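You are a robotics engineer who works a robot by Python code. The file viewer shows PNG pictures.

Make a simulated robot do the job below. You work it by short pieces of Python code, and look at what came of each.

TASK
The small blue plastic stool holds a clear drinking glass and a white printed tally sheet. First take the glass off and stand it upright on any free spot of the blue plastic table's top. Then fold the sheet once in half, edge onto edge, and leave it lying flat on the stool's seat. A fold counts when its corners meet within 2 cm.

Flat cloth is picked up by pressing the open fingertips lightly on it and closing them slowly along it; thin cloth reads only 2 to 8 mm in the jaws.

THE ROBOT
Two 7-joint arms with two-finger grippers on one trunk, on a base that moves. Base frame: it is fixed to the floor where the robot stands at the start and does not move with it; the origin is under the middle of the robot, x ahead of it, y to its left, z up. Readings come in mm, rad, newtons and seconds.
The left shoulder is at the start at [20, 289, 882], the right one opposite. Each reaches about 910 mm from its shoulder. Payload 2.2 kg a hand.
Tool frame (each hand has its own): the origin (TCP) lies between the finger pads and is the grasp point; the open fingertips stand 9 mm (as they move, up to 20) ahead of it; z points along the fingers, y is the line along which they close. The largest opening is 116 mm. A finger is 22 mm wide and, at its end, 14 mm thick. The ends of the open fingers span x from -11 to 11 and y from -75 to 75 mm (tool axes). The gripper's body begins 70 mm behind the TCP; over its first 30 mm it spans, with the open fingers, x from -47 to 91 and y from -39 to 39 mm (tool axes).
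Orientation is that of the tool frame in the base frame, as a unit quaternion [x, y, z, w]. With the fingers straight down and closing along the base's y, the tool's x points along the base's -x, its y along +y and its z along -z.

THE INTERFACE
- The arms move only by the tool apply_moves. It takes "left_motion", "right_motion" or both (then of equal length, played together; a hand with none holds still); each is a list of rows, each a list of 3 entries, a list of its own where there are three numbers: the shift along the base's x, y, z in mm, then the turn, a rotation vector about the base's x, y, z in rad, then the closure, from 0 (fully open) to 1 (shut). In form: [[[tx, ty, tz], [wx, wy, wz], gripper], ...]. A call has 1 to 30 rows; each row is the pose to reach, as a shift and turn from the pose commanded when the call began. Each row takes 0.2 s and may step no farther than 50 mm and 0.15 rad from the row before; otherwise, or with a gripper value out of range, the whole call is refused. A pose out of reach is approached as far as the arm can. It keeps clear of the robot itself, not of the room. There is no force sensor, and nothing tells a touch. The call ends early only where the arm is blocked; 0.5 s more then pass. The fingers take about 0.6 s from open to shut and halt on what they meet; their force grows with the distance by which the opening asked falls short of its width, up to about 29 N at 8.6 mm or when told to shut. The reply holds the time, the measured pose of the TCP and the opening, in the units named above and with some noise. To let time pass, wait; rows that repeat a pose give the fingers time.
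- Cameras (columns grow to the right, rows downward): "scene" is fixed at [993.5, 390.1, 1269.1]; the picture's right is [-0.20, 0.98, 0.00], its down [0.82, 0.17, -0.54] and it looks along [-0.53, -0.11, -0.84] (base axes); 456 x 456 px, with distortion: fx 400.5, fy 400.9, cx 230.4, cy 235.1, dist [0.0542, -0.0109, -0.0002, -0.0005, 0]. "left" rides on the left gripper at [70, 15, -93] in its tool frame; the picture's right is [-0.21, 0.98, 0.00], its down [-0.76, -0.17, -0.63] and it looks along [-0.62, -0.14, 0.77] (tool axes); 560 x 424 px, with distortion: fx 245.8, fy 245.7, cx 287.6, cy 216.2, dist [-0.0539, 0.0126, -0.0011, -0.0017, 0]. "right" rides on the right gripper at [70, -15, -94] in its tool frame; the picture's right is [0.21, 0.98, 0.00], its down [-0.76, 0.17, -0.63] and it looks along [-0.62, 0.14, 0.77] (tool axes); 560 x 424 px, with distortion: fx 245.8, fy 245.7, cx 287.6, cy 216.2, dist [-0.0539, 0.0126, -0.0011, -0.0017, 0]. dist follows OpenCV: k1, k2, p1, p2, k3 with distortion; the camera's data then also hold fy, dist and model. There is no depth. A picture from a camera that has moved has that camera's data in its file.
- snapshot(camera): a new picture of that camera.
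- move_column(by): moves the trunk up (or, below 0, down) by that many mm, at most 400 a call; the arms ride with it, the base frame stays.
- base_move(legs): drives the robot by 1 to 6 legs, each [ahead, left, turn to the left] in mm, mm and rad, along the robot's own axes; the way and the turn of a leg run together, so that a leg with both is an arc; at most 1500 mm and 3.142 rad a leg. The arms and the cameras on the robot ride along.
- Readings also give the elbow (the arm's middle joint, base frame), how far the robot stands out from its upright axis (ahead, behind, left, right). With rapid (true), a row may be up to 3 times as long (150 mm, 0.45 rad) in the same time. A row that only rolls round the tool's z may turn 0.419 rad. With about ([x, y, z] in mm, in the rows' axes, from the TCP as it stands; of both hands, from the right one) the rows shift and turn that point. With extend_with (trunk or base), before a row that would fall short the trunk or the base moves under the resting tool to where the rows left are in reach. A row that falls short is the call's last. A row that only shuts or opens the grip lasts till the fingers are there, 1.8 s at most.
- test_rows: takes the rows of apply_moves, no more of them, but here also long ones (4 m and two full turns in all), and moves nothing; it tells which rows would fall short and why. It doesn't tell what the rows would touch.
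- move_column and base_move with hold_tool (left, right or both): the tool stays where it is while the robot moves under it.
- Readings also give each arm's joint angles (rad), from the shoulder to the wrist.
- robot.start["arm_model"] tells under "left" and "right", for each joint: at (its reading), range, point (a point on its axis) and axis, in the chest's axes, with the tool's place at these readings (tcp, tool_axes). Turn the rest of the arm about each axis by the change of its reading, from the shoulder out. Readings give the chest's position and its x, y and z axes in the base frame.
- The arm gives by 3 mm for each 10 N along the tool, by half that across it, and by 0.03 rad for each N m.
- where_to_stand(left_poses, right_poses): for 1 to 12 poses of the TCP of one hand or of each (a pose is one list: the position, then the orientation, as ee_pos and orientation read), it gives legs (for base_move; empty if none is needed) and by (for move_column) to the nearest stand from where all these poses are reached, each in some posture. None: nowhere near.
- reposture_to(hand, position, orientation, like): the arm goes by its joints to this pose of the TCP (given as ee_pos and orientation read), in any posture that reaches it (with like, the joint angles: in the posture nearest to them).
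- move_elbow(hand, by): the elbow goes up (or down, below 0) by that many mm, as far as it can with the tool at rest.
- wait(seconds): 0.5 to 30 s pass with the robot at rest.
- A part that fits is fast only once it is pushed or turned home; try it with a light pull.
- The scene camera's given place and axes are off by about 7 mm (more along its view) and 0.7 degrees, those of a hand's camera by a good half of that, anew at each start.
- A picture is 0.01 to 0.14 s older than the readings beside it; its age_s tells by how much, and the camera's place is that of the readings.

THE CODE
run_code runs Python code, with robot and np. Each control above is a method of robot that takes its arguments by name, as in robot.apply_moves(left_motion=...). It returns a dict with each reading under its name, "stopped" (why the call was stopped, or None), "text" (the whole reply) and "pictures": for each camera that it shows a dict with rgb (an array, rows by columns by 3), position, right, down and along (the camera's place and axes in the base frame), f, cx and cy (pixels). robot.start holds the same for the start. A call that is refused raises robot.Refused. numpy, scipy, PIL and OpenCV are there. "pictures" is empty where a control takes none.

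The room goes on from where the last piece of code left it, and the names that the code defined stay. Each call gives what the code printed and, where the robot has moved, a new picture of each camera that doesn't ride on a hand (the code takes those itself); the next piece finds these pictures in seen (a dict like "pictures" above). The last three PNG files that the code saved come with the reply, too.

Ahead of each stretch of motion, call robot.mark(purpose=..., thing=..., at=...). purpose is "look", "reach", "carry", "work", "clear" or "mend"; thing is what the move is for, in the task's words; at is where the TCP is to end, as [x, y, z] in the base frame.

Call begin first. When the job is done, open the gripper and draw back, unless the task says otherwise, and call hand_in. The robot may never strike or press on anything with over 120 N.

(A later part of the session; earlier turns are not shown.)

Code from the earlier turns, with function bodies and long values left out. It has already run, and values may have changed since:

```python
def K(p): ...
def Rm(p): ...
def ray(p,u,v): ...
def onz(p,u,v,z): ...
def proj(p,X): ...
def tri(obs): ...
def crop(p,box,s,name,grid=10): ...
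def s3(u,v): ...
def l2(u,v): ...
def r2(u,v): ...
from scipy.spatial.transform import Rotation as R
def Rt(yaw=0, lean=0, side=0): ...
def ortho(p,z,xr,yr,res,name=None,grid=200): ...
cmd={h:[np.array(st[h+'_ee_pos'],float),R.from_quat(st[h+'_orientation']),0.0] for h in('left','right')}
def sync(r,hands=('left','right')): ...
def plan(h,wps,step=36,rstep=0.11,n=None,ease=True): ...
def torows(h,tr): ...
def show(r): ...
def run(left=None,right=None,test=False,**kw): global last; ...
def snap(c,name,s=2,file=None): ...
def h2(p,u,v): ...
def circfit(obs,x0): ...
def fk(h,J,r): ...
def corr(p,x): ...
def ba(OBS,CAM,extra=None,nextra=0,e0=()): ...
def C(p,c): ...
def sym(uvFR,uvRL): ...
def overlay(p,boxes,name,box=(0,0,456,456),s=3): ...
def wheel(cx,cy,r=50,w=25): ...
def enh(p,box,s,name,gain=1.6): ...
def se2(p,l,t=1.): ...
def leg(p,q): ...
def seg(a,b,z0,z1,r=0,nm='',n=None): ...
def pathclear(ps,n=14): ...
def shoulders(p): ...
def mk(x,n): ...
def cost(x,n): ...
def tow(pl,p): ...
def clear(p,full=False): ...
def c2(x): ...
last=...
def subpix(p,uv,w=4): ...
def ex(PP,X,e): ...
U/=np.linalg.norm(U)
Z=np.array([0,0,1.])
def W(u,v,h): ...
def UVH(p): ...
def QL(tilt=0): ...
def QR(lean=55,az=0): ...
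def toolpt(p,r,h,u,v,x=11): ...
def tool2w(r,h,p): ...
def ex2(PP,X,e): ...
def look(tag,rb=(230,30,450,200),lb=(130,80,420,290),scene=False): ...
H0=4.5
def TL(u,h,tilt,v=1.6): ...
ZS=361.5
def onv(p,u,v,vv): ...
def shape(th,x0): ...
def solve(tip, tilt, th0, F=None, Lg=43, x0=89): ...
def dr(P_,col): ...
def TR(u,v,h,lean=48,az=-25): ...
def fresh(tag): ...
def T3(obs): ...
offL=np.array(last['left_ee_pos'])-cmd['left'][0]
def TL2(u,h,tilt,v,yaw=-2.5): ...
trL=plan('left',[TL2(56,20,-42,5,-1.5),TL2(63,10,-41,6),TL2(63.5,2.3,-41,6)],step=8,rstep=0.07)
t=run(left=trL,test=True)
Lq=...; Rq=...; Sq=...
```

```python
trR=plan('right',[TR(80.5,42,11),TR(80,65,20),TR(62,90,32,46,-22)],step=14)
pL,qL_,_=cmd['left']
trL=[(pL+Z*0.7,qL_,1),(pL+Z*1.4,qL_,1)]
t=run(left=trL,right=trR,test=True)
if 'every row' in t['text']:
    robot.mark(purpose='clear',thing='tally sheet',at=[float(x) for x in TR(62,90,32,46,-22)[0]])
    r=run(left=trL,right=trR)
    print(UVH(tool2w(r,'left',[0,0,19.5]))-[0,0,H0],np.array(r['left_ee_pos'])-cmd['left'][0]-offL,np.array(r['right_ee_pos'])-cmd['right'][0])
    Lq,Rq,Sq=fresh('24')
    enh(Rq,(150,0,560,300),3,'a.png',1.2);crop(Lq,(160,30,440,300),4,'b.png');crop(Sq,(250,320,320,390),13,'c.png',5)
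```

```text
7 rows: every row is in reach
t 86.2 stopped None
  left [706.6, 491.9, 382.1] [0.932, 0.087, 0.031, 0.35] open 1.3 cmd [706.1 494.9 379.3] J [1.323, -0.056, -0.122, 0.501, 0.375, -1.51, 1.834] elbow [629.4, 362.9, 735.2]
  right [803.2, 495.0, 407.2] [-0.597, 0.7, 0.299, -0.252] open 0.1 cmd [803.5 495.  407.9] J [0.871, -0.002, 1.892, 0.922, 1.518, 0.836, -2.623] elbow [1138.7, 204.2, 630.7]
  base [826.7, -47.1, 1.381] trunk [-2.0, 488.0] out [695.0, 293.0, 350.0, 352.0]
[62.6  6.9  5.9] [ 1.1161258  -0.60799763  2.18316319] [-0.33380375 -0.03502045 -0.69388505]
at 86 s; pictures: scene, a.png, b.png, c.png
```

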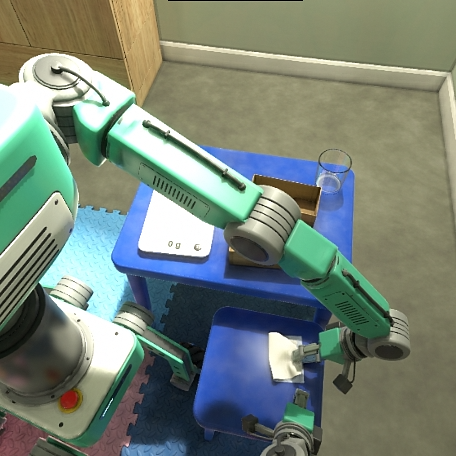

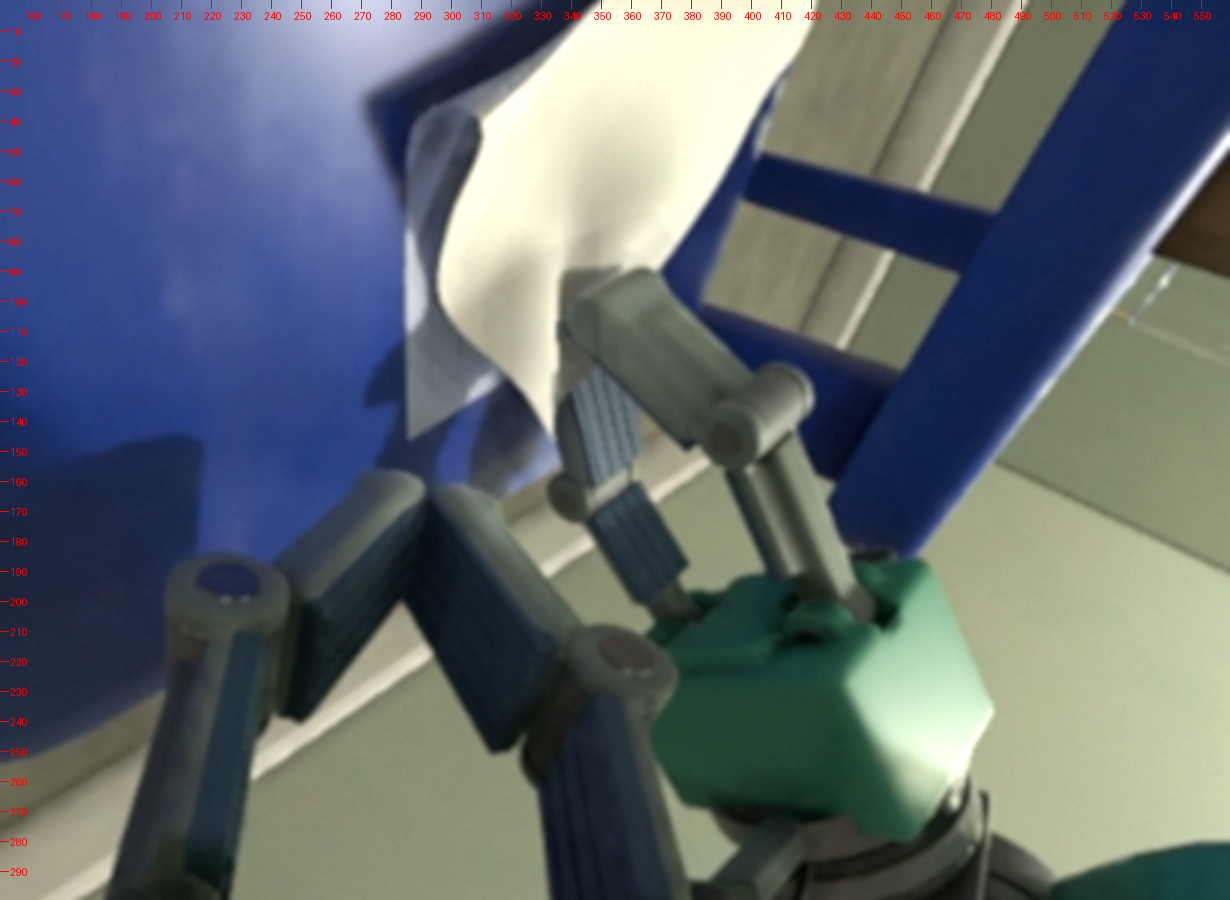

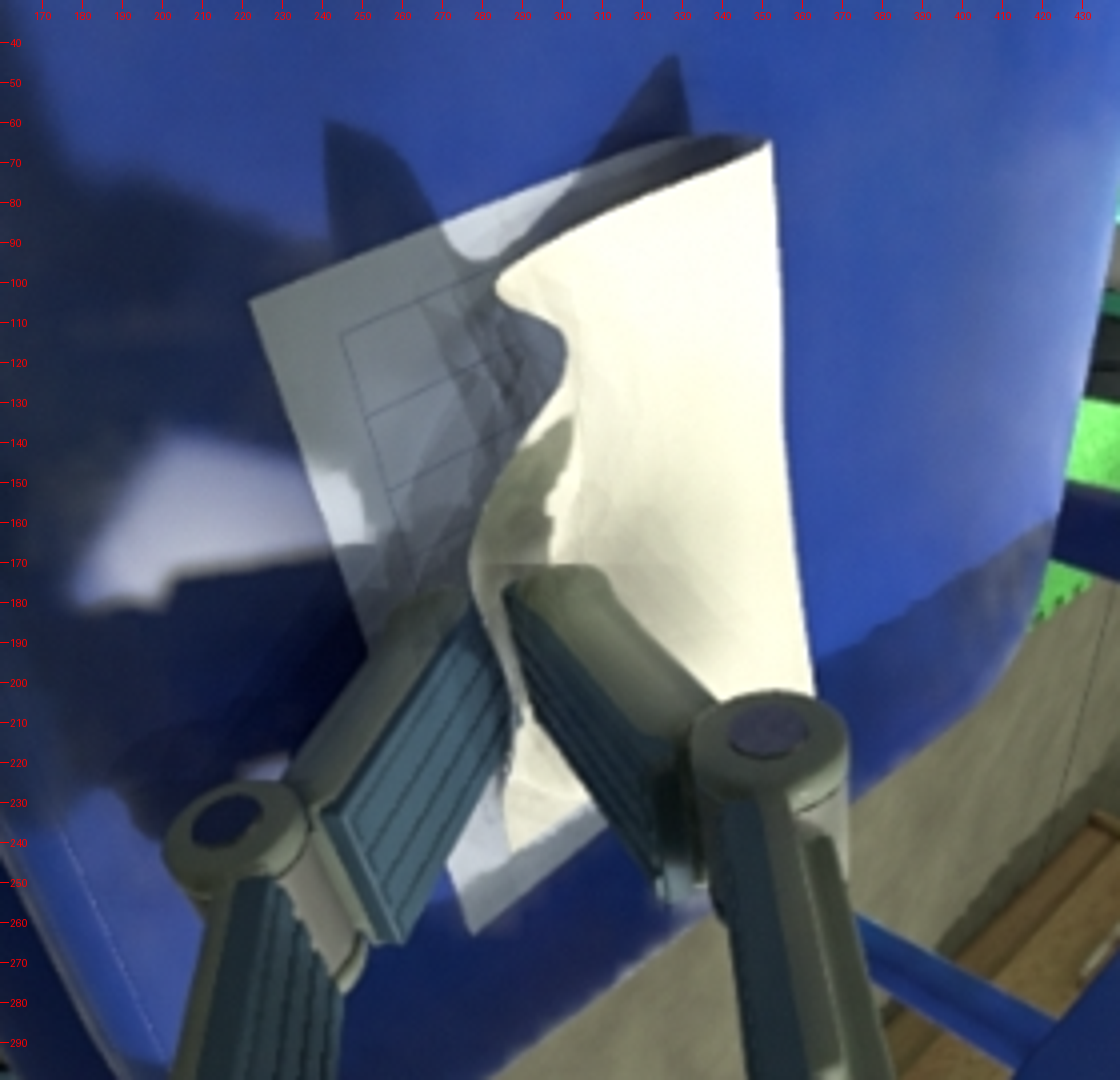

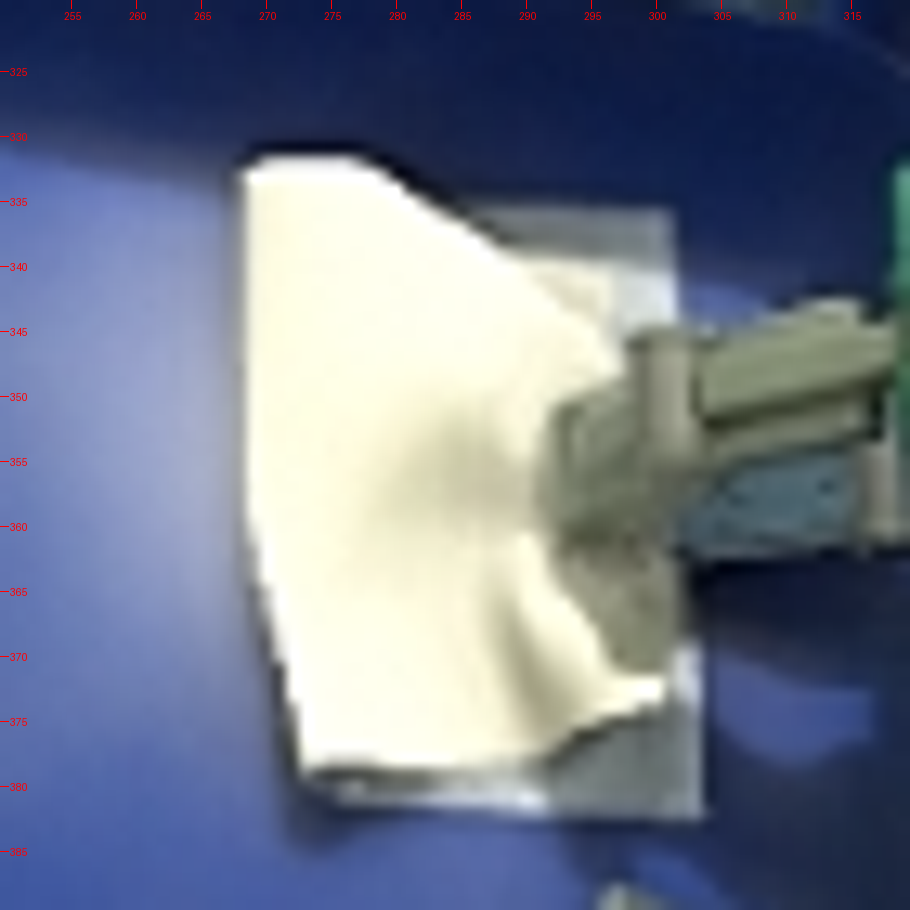

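```python
Lq,Rq,Sq=fresh('25')
enh(Rq,(260,0,430,180),6,'a.png',1.1);crop(Lq,(200,40,400,280),5,'b.png');crop(Sq,(255,320,315,390),14,'c.png',5)
print('top far',T3([(Lq,284,101),(Sq,300.7,372.5),(Rq,334,147)]))
print('top near',T3([(Lq,287,242),(Sq,296.5,339.5)]))
print('low far',T3([(Lq,221.5,104.5),(Sq,303.5,382.3),(Rq,285,146)]))
print('low near',T3([(Lq,277,263),(Sq,301,335.7)]))
print('apex far',T3([(Lq,352,64.5),(Sq,272.7,378.7),(Rq,307,39)]))
print('dip',T3([(Lq,300,114),(Sq,290,378),(Rq,296,95)]))
for uv in [(268.3,333),(268.3,355),(271,370)]: print('apex S',UVH(onz(Sq,*uv,ZS+12)))
```

```text
top far (array([67.4, 53.3, 31.1]), [6.9, 4.8, 2.3])
top near (array([ 71.5, -34.1,  -2.5]), [0.2, 0.2])
low far (array([77.9, 61.1, -1.2]), [0.8, 1.5, 1.2])
low near (array([ 83.8, -43.4,  -2.8]), [0.6, 0.6])
apex far (array([ 9.8, 55.9, 13.4]), [0.9, 1.7, 1.6])
dip (array([45.9, 49.2,  3.6]), [7.0, 3.9, 3.7])
apex S [  5.7 -45.2  16.5]
apex S [ 2.3  5.1 16.5]
apex S [ 5.9 37.6 16.5]
at 89 s; pictures: a.png, b.png, c.png
```

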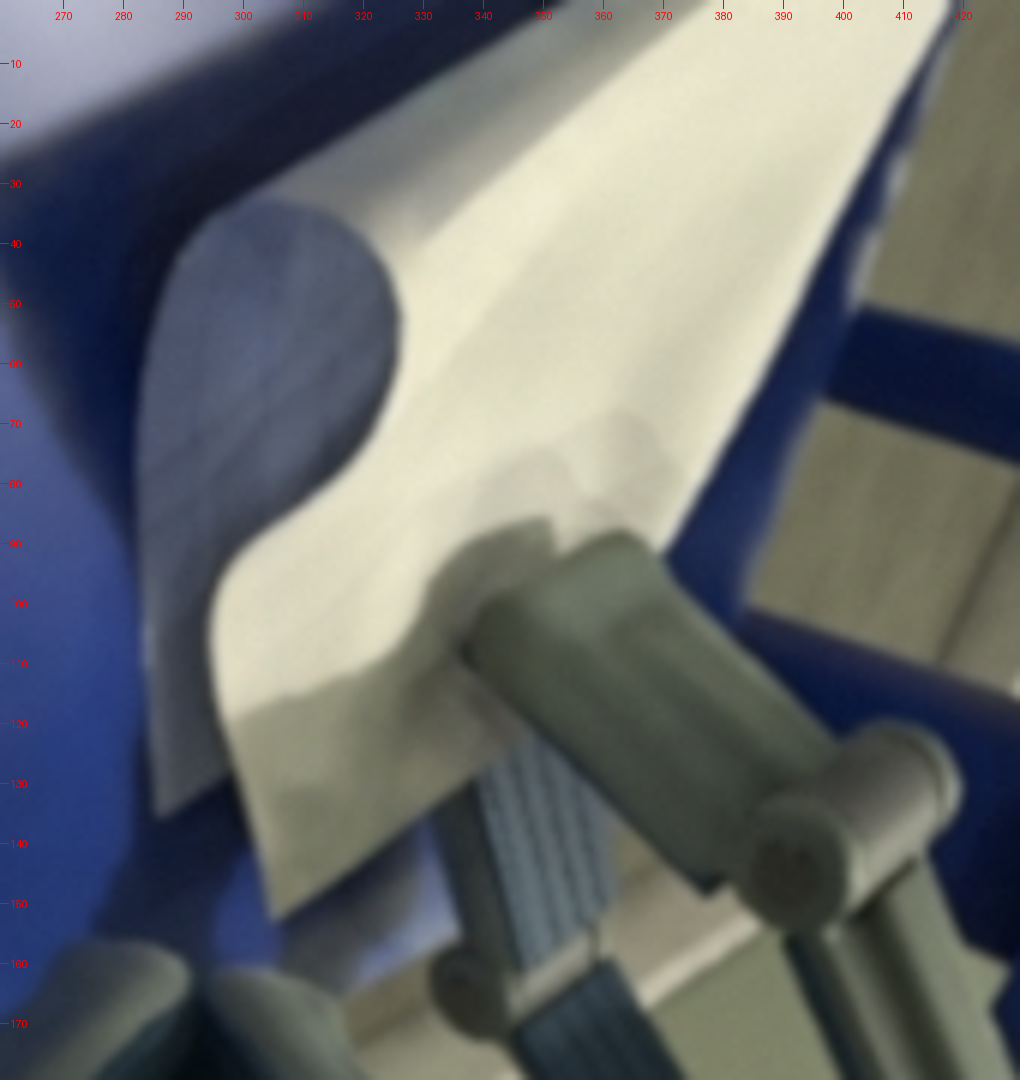

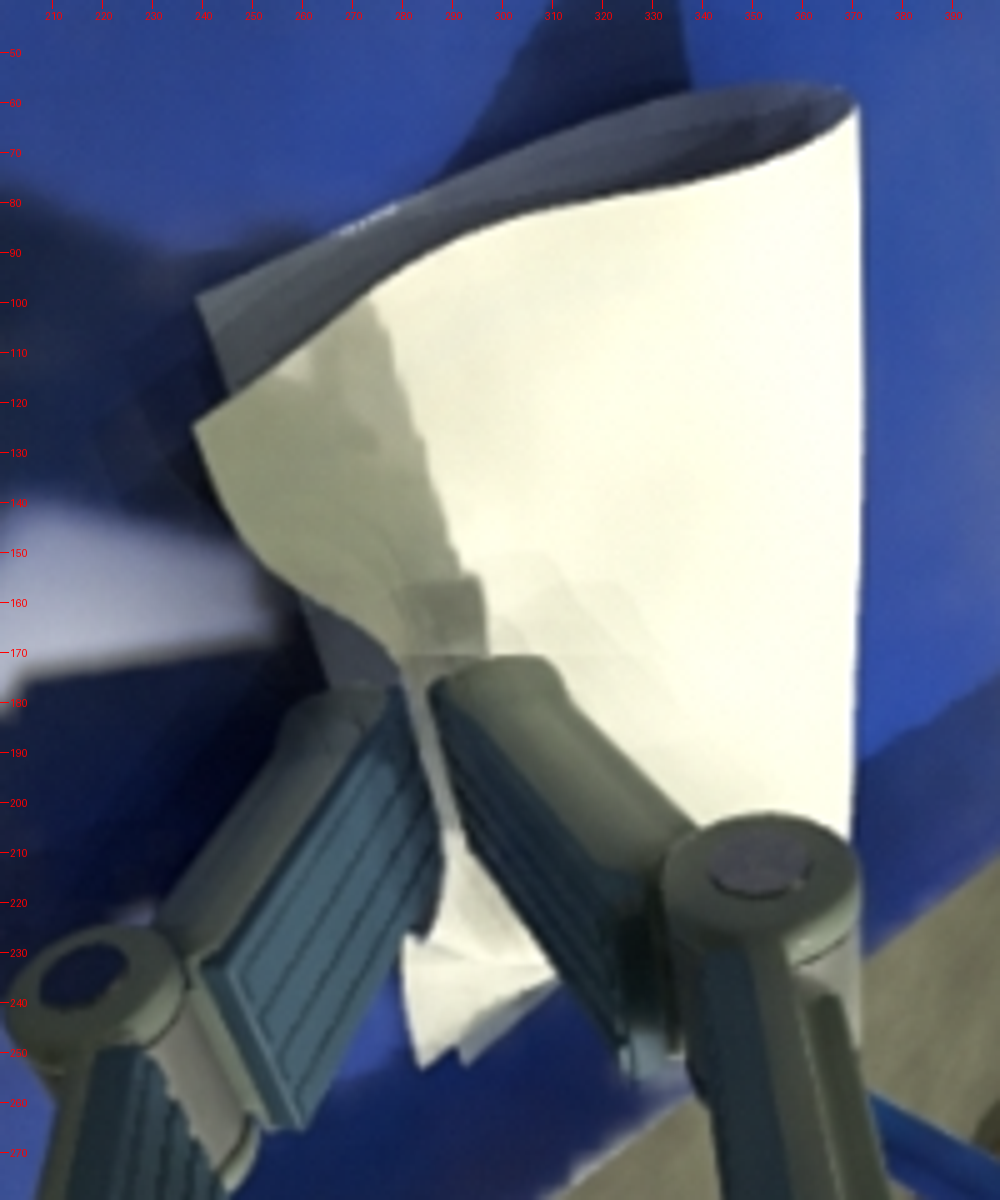

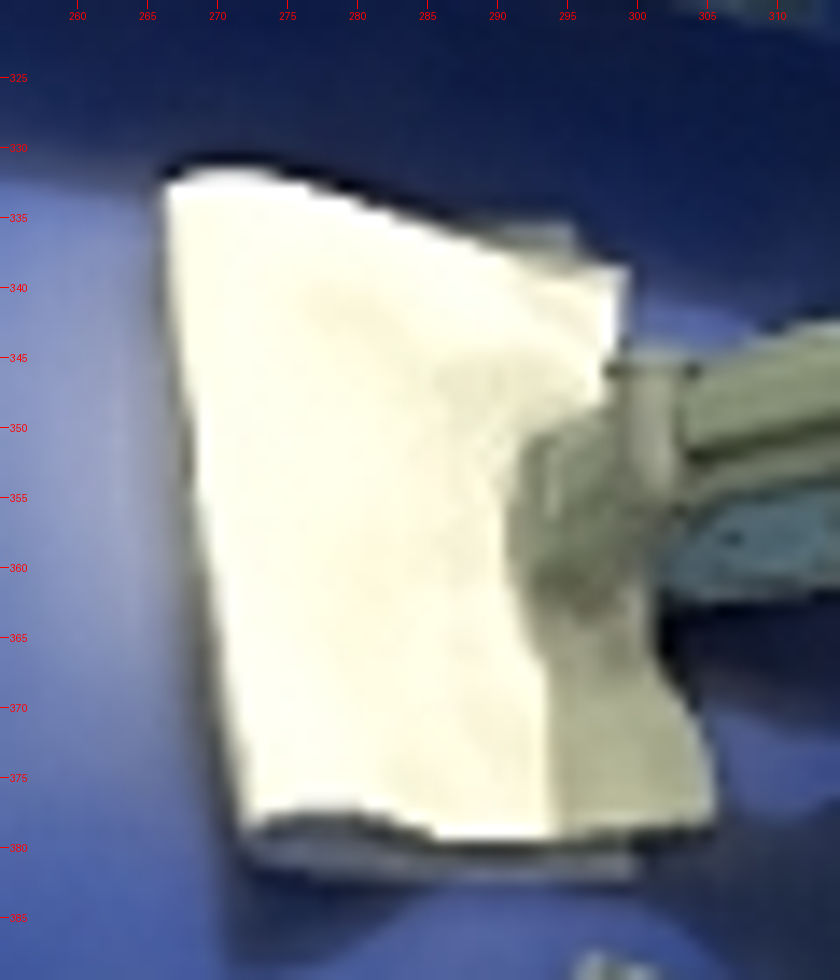

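```python
Lq,Rq,Sq=fresh('26')
enh(Rq,(260,0,430,180),5,'a.png',1.1);crop(Lq,(200,20,440,280),4,'b.png');crop(Sq,(235,320,315,390),12,'c.png',5)
```

```text
at 92 s; pictures: a.png, b.png, c.png
```

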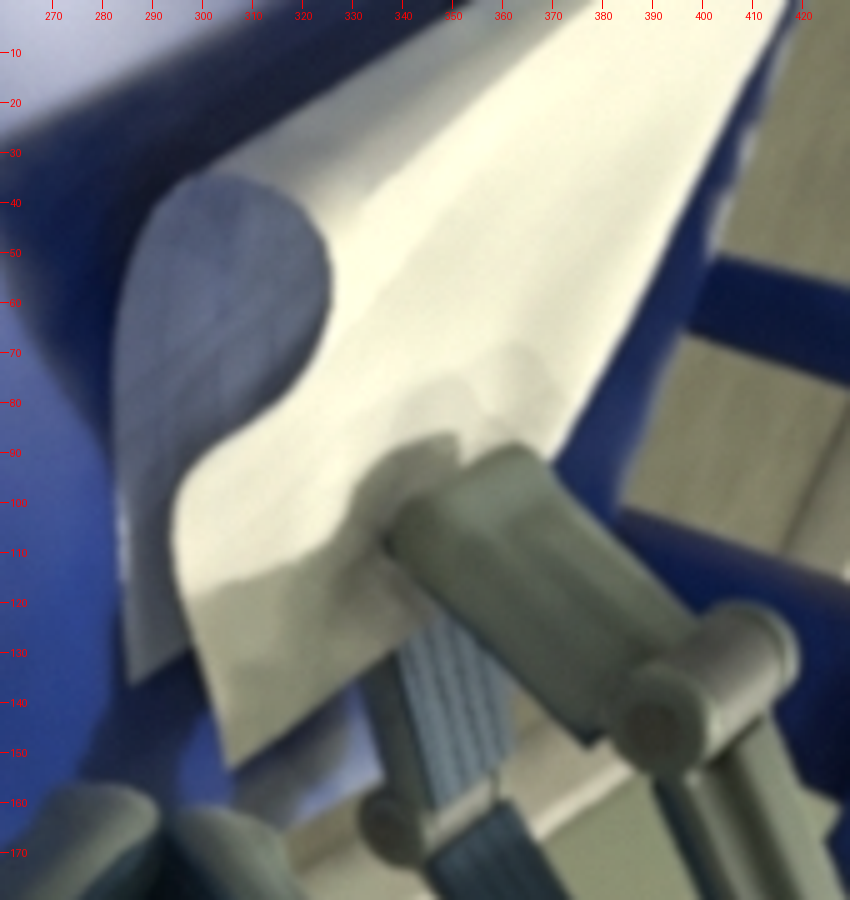

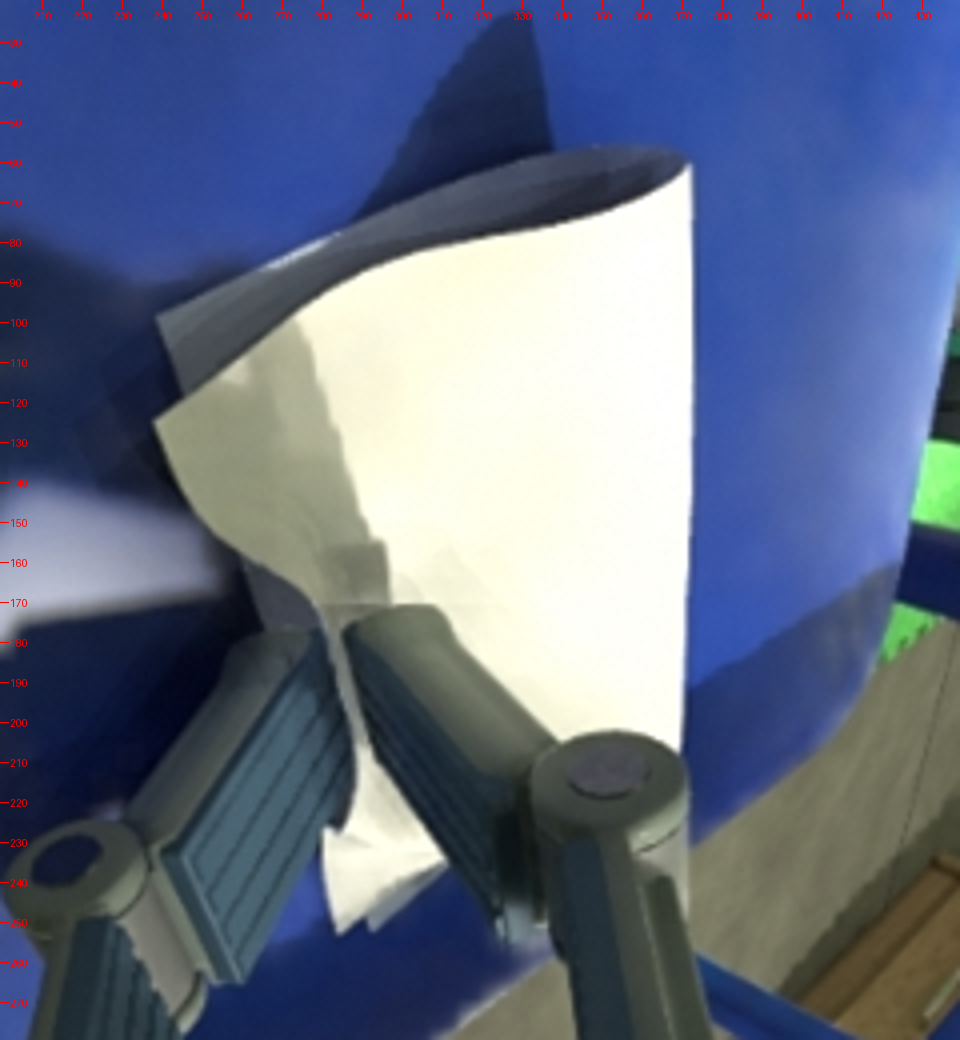

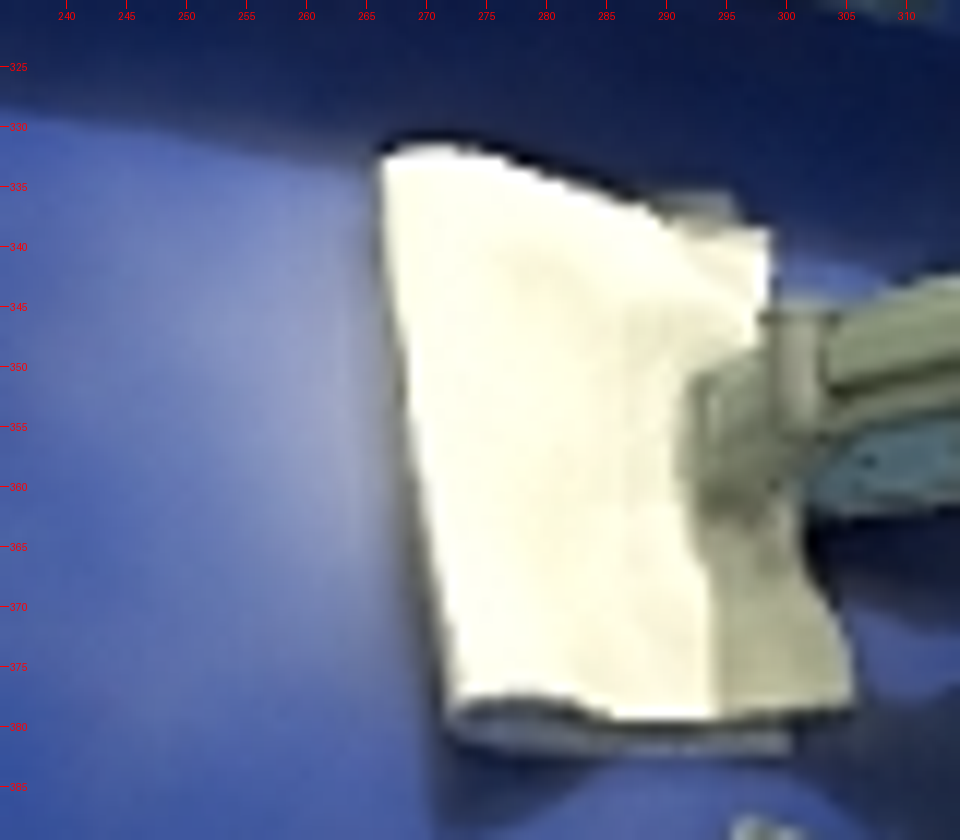

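```python
print('top far',T3([(Lq,238,124.5),(Sq,305.7,378.5),(Rq,305,154)]))
print('low far',T3([(Lq,238.5,98.5),(Sq,300.3,382.3),(Rq,285.5,136.5)]))
print('top near',T3([(Lq,283.5,253),(Sq,298.7,338.5)]))
print('low near',T3([(Lq,292,252.5),(Sq,295.3,335.5)]))
print('apex far',T3([(Lq,371,59),(Sq,272,379),(Rq,305,34.5)]))
for uv in [(326,56),(317,78),(296,95),(294,108)]: print(uv,onv(Rq,*uv,57)-[0,0,H0])
for uv in [(266.2,333),(269,357),(271.7,378)]: print('apex S',UVH(onz(Sq,*uv,ZS+12)))
print(UVH(onz(Lq,261,160,ZS)))
```

```text
top far (array([80.9, 55.7, 12.7]), [1.2, 1.4, 0.9])
low far (array([70.3, 60.7, -0.5]), [0.8, 0.9, 0.8])
top near (array([ 77.5, -36.4,  -0.2]), [1.1, 1.1])
low near (array([ 70.6, -44.1,  -1.9]), [1.0, 1.0])
apex far (array([ 6.3, 58.4, 19. ]), [3.6, 0.4, 3.9])
(326, 56) [15.3 57.  25.8]
(317, 78) [26.7 57.  21.1]
(296, 95) [41.1 57.   6.2]
(294, 108) [50.  57.   4.3]
apex S [  0.8 -45.3  16.5]
apex S [ 3.5  9.5 16.5]
apex S [ 6.2 54.4 16.5]
[70.6 29.4  4.5]
at 92 s; pictures: none, as the robot has not moved
```

```python
offR=np.array(last['right_ee_pos'])-cmd['right'][0]
trR=plan('right',[TR(32,55,52,38,-12),TR(6,0,42,30,-4)],step=20,rstep=0.07)
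pL,qL_,_=cmd['left']
trL=plan('left',[(pL+Z*4.2-U*1,qL_),(pL+Z*4.4-U*7.5,qL_),(pL+Z*0.3-U*9,qL_)],n=len(trR))
t=run(left=trL,right=trR+[(*TR(5,0,2,30,-4),1),(*TR(-4,-44,2,30,-4),1)],test=True)
if 'every row' in t['text']:
    robot.mark(purpose='work',thing='tally sheet',at=[float(x) for x in TR(5,0,3,30,-4)[0]])
    r=run(left=trL,right=trR)
    print(UVH(tool2w(r,'left',[0,0,19.5]))-[0,0,H0],np.array(r['left_ee_pos'])-cmd['left'][0]-offL,np.array(r['right_ee_pos'])-cmd['right'][0])
    Lq,Rq,Sq=fresh('27')
    enh(Rq,(100,0,500,320),3,'a.png',1.1);crop(Lq,(200,20,440,280),4,'b.png');crop(Sq,(235,320,315,390),12,'c.png',5)
```

```text
11 rows: every row is in reach
t 96.4 stopped None
  left [709.7, 484.7, 381.8] [0.933, 0.086, 0.031, 0.349] open 1.3 cmd [708.1 486.1 379.6] J [1.372, -0.066, -0.119, 0.613, 0.379, -1.445, 1.817] elbow [637.7, 366.4, 755.1]
  right [723.2, 424.2, 420.2] [0.735, -0.626, -0.17, 0.198] open 0.1 cmd [724.9 424.1 421.1] J [0.988, -0.176, 1.674, 0.948, 1.398, 1.042, -2.492] elbow [1080.6, 226.0, 665.1]
  base [826.7, -47.1, 1.381] trunk [-2.0, 488.0] out [688.0, 294.0, 351.0, 354.0]
[54.9  8.3  5.6] [2.18261352 0.95926123 1.58316319] [-1.73733063  0.06717324 -0.88138042]
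at 97 s; pictures: scene, a.png, b.png, c.png
```

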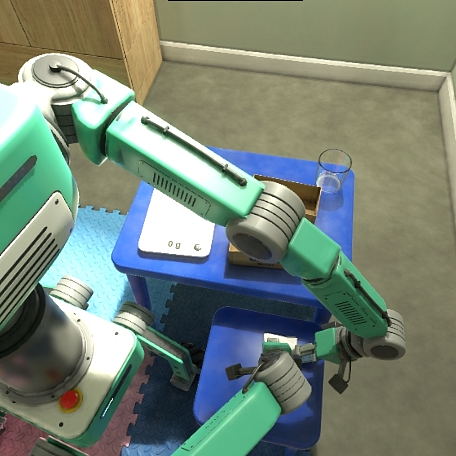

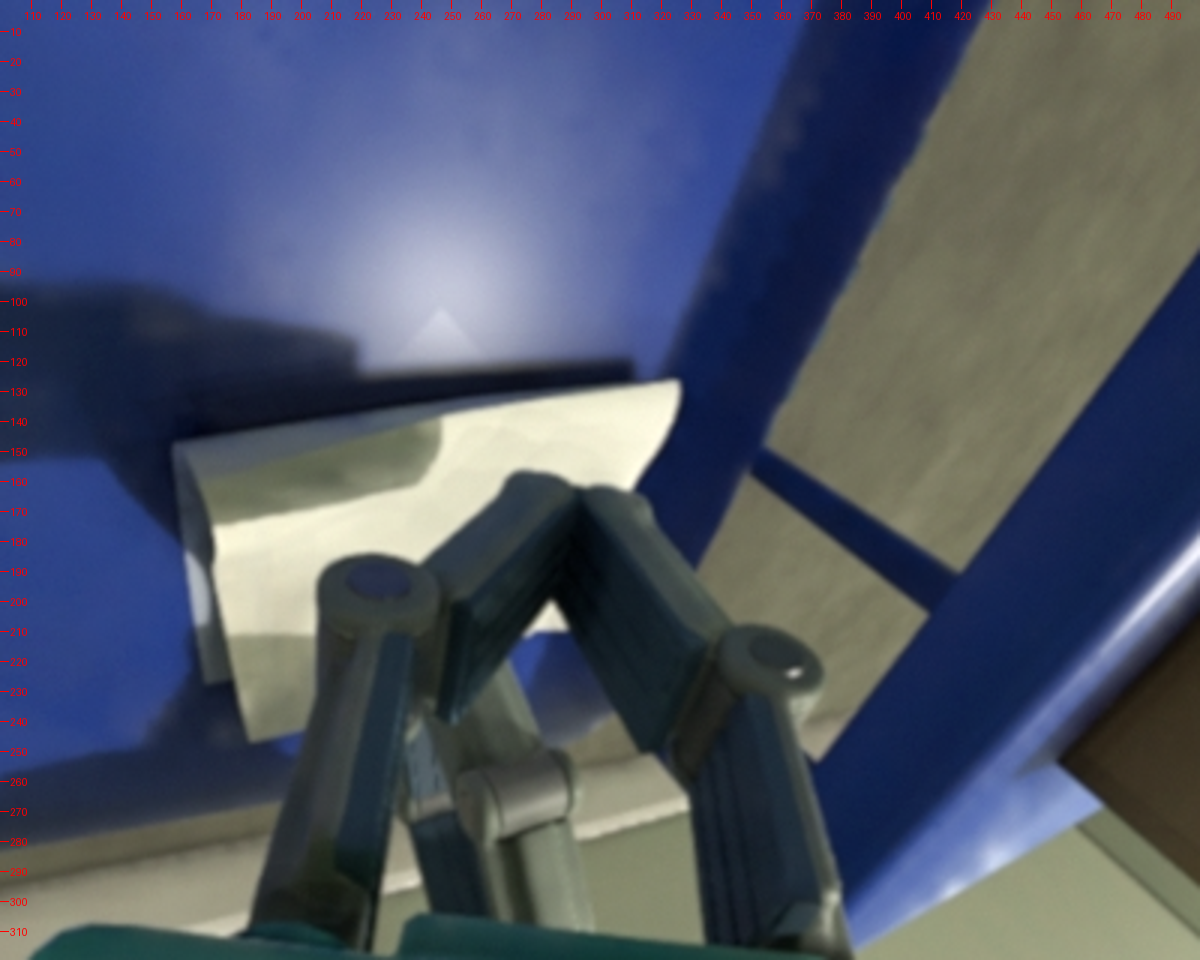

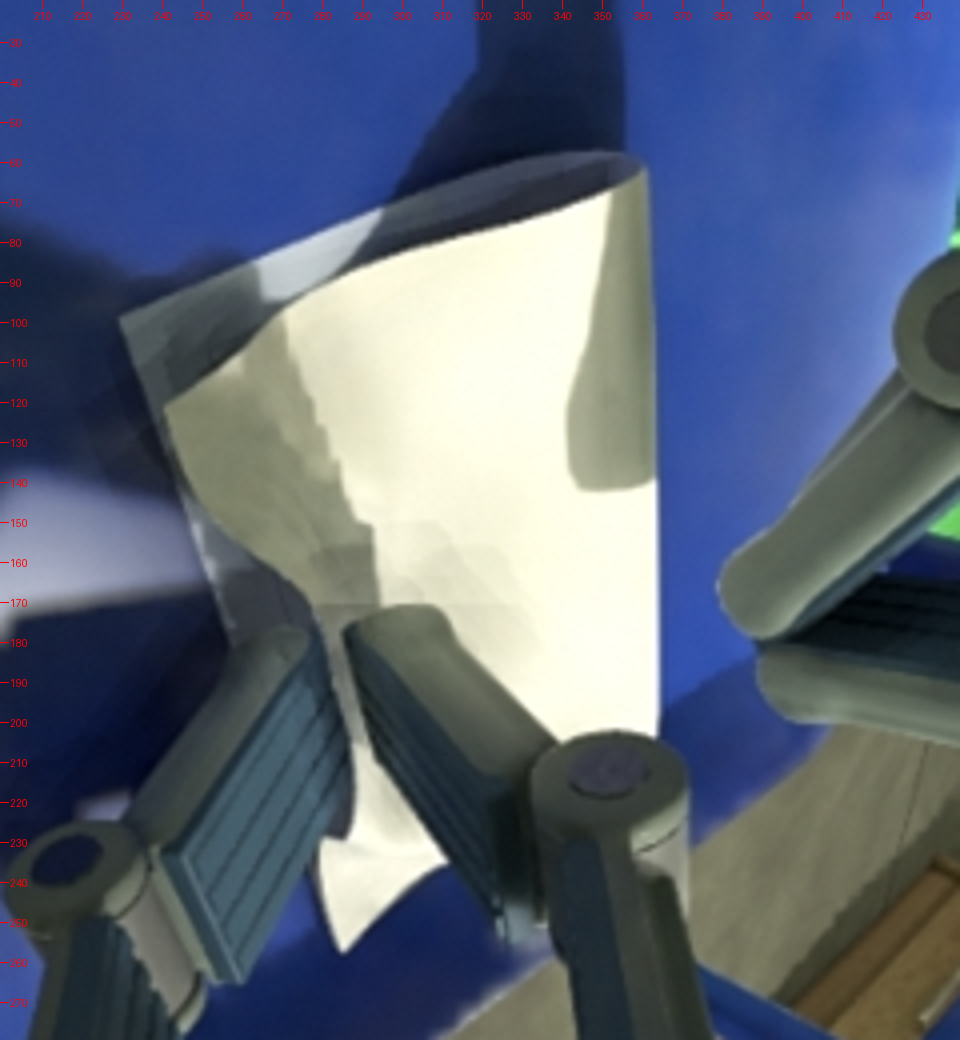

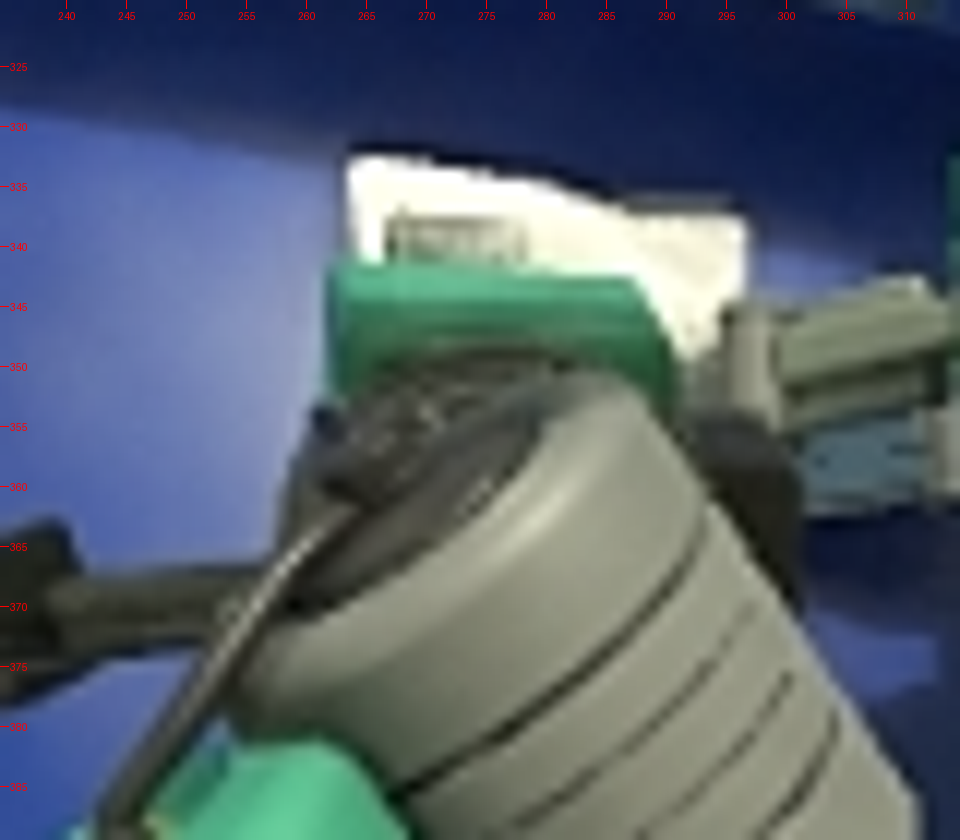

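```python
print('top far',T3([(Lq,240.5,121.5),(Rq,182,247)]),'low far',T3([(Lq,229,99.5),(Rq,167,227.5)]),'top near',T3([(Lq,285,258),(Sq,296.7,337.3)]))
offR=np.array([-1.0,0,-0.9])
trR=plan('right',[TR(4,0,22,30,-4),TR(0,0,2.5,30,-4)],step=8)
r=run(right=trR)
print(UVH(tool2w(r,'right',[0,0,19.5]))-[0,0,H0],np.array(r['right_ee_pos'])-cmd['right'][0]-offR)
Lq,Rq,Sq=fresh('28')
enh(Rq,(100,60,440,320),3,'a.png',1.1);crop(Lq,(200,20,440,280),4,'b.png');crop(Sq,(235,320,315,390),12,'c.png',5)
```

```text
top far (array([70.8, 55.6, 14.3]), [1.3, 1.3]) low far (array([64.6, 61.2, -1.3]), [1.4, 1.4]) top near (array([ 71.4, -36.6,   5.9]), [0.3, 0.3])
t 101.0 stopped None
  left [710.5, 483.4, 381.4] [0.932, 0.088, 0.033, 0.35] open 1.3 cmd [708.1 486.1 379.6] J [1.368, -0.066, -0.117, 0.611, 0.38, -1.445, 1.817] elbow [638.3, 363.2, 751.9]
  right [726.8, 418.2, 382.2] [0.735, -0.626, -0.17, 0.198] open 0.1 cmd [727.  418.3 381.8] J [0.939, -0.201, 1.656, 0.857, 1.403, 0.991, -2.569] elbow [1070.6, 213.6, 652.9]
  base [826.7, -47.2, 1.381] trunk [-2.0, 488.0] out [687.0, 294.0, 351.0, 355.0]
[-0.2  0.7  3.9] [ 0.84079828 -0.05296708  1.31250463]
at 101 s; pictures: scene, a.png, b.png, c.png
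```

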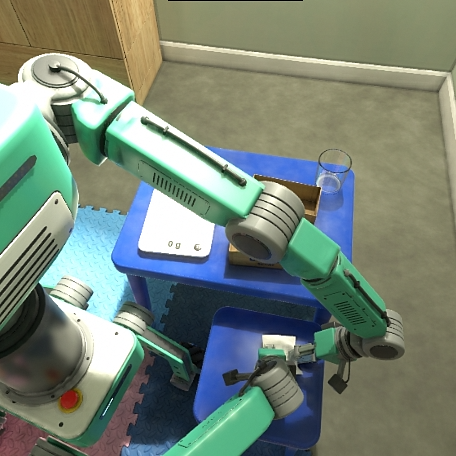

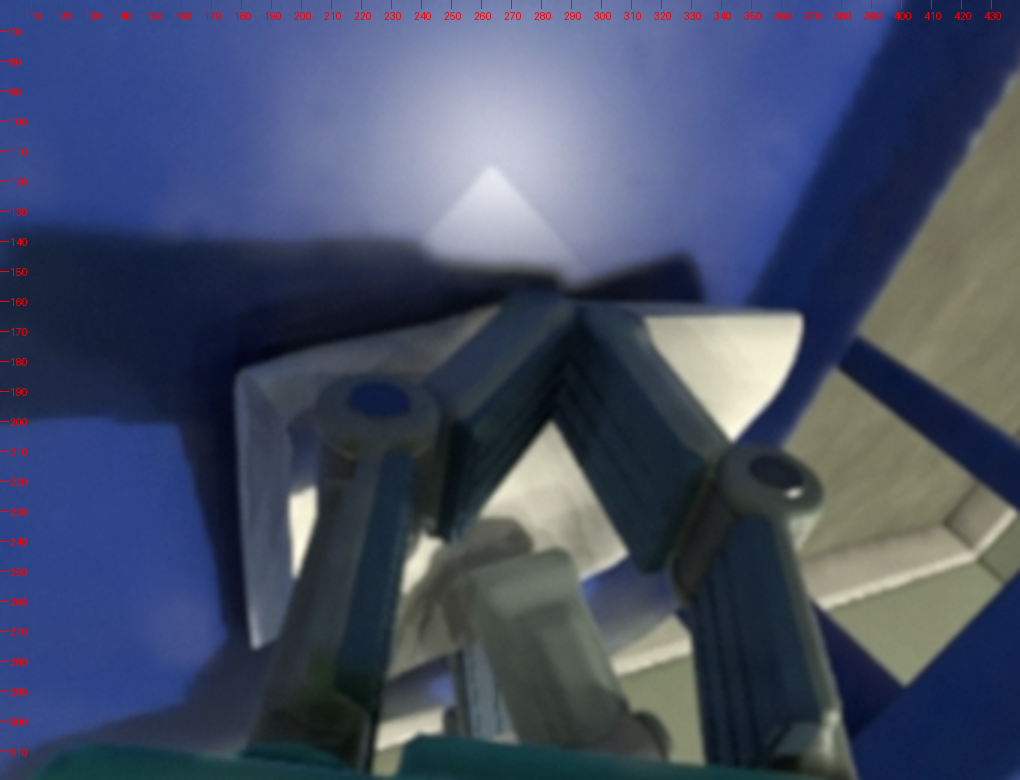

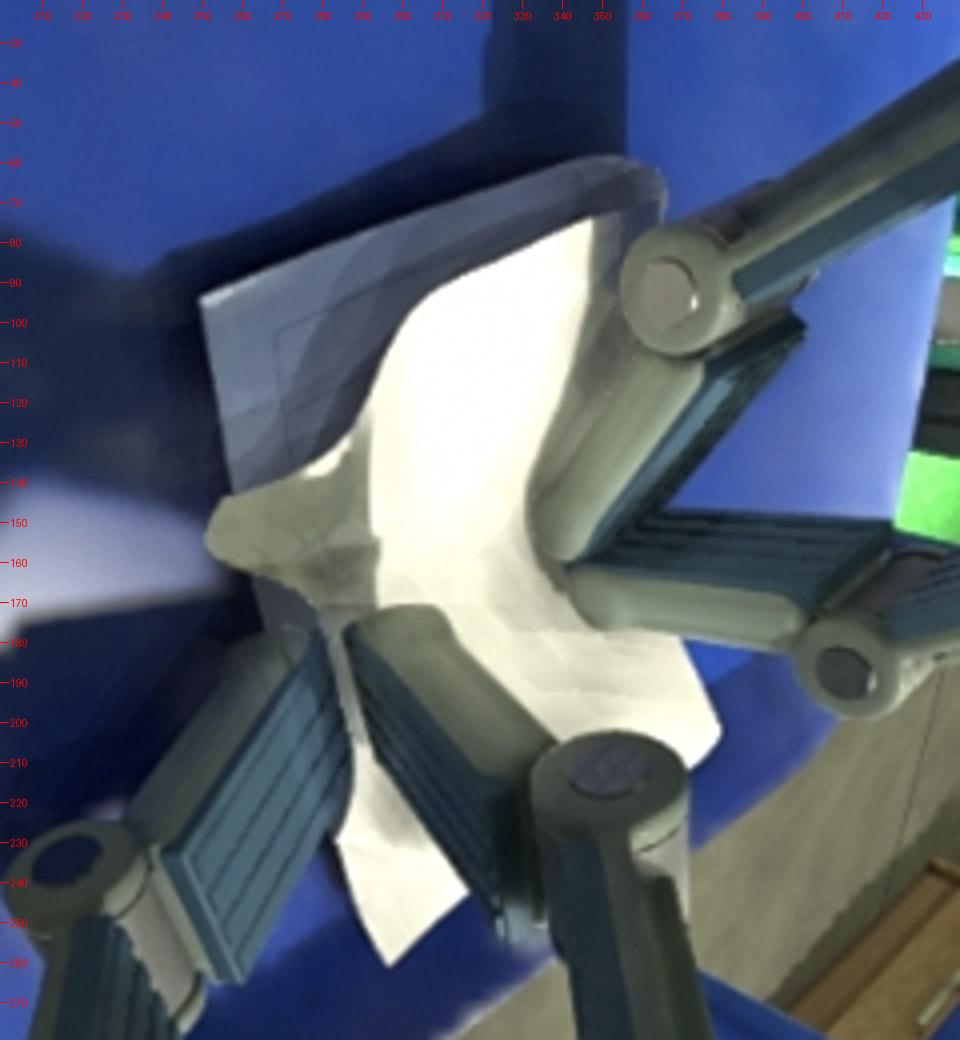

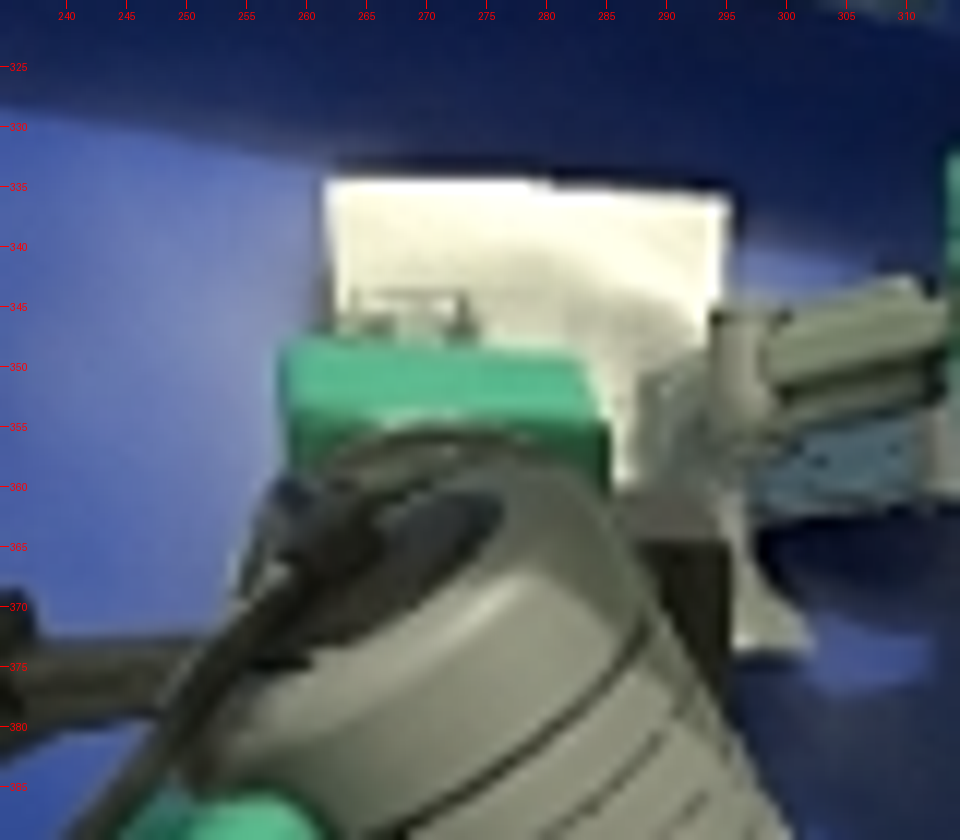

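```python
trR=plan('right',[TR(0,1,18,30,-4),TR(0,32,34,30,-4)],step=14)
r=run(right=trR)
Lq,Rq,Sq=fresh('29')
enh(Rq,(140,40,480,300),3,'a.png',1.1);crop(Lq,(200,20,440,280),4,'b.png');crop(Sq,(235,320,315,390),12,'c.png',5)
```

```text
t 105.3 stopped None
  left [709.5, 483.3, 381.7] [0.933, 0.087, 0.031, 0.349] open 1.3 cmd [708.1 486.1 379.6] J [1.36, -0.065, -0.117, 0.599, 0.379, -1.449, 1.819] elbow [631.5, 368.5, 749.1]
  right [758.8, 425.2, 412.7] [0.735, -0.626, -0.169, 0.197] open 0.1 cmd [758.1 425.5 413.3] J [0.972, -0.091, 1.686, 1.019, 1.393, 1.049, -2.51] elbow [1113.7, 224.1, 660.8]
  base [826.7, -47.1, 1.381] trunk [-2.0, 488.0] out [687.0, 294.0, 350.0, 350.0]
at 106 s; pictures: scene, a.png, b.png, c.png
```

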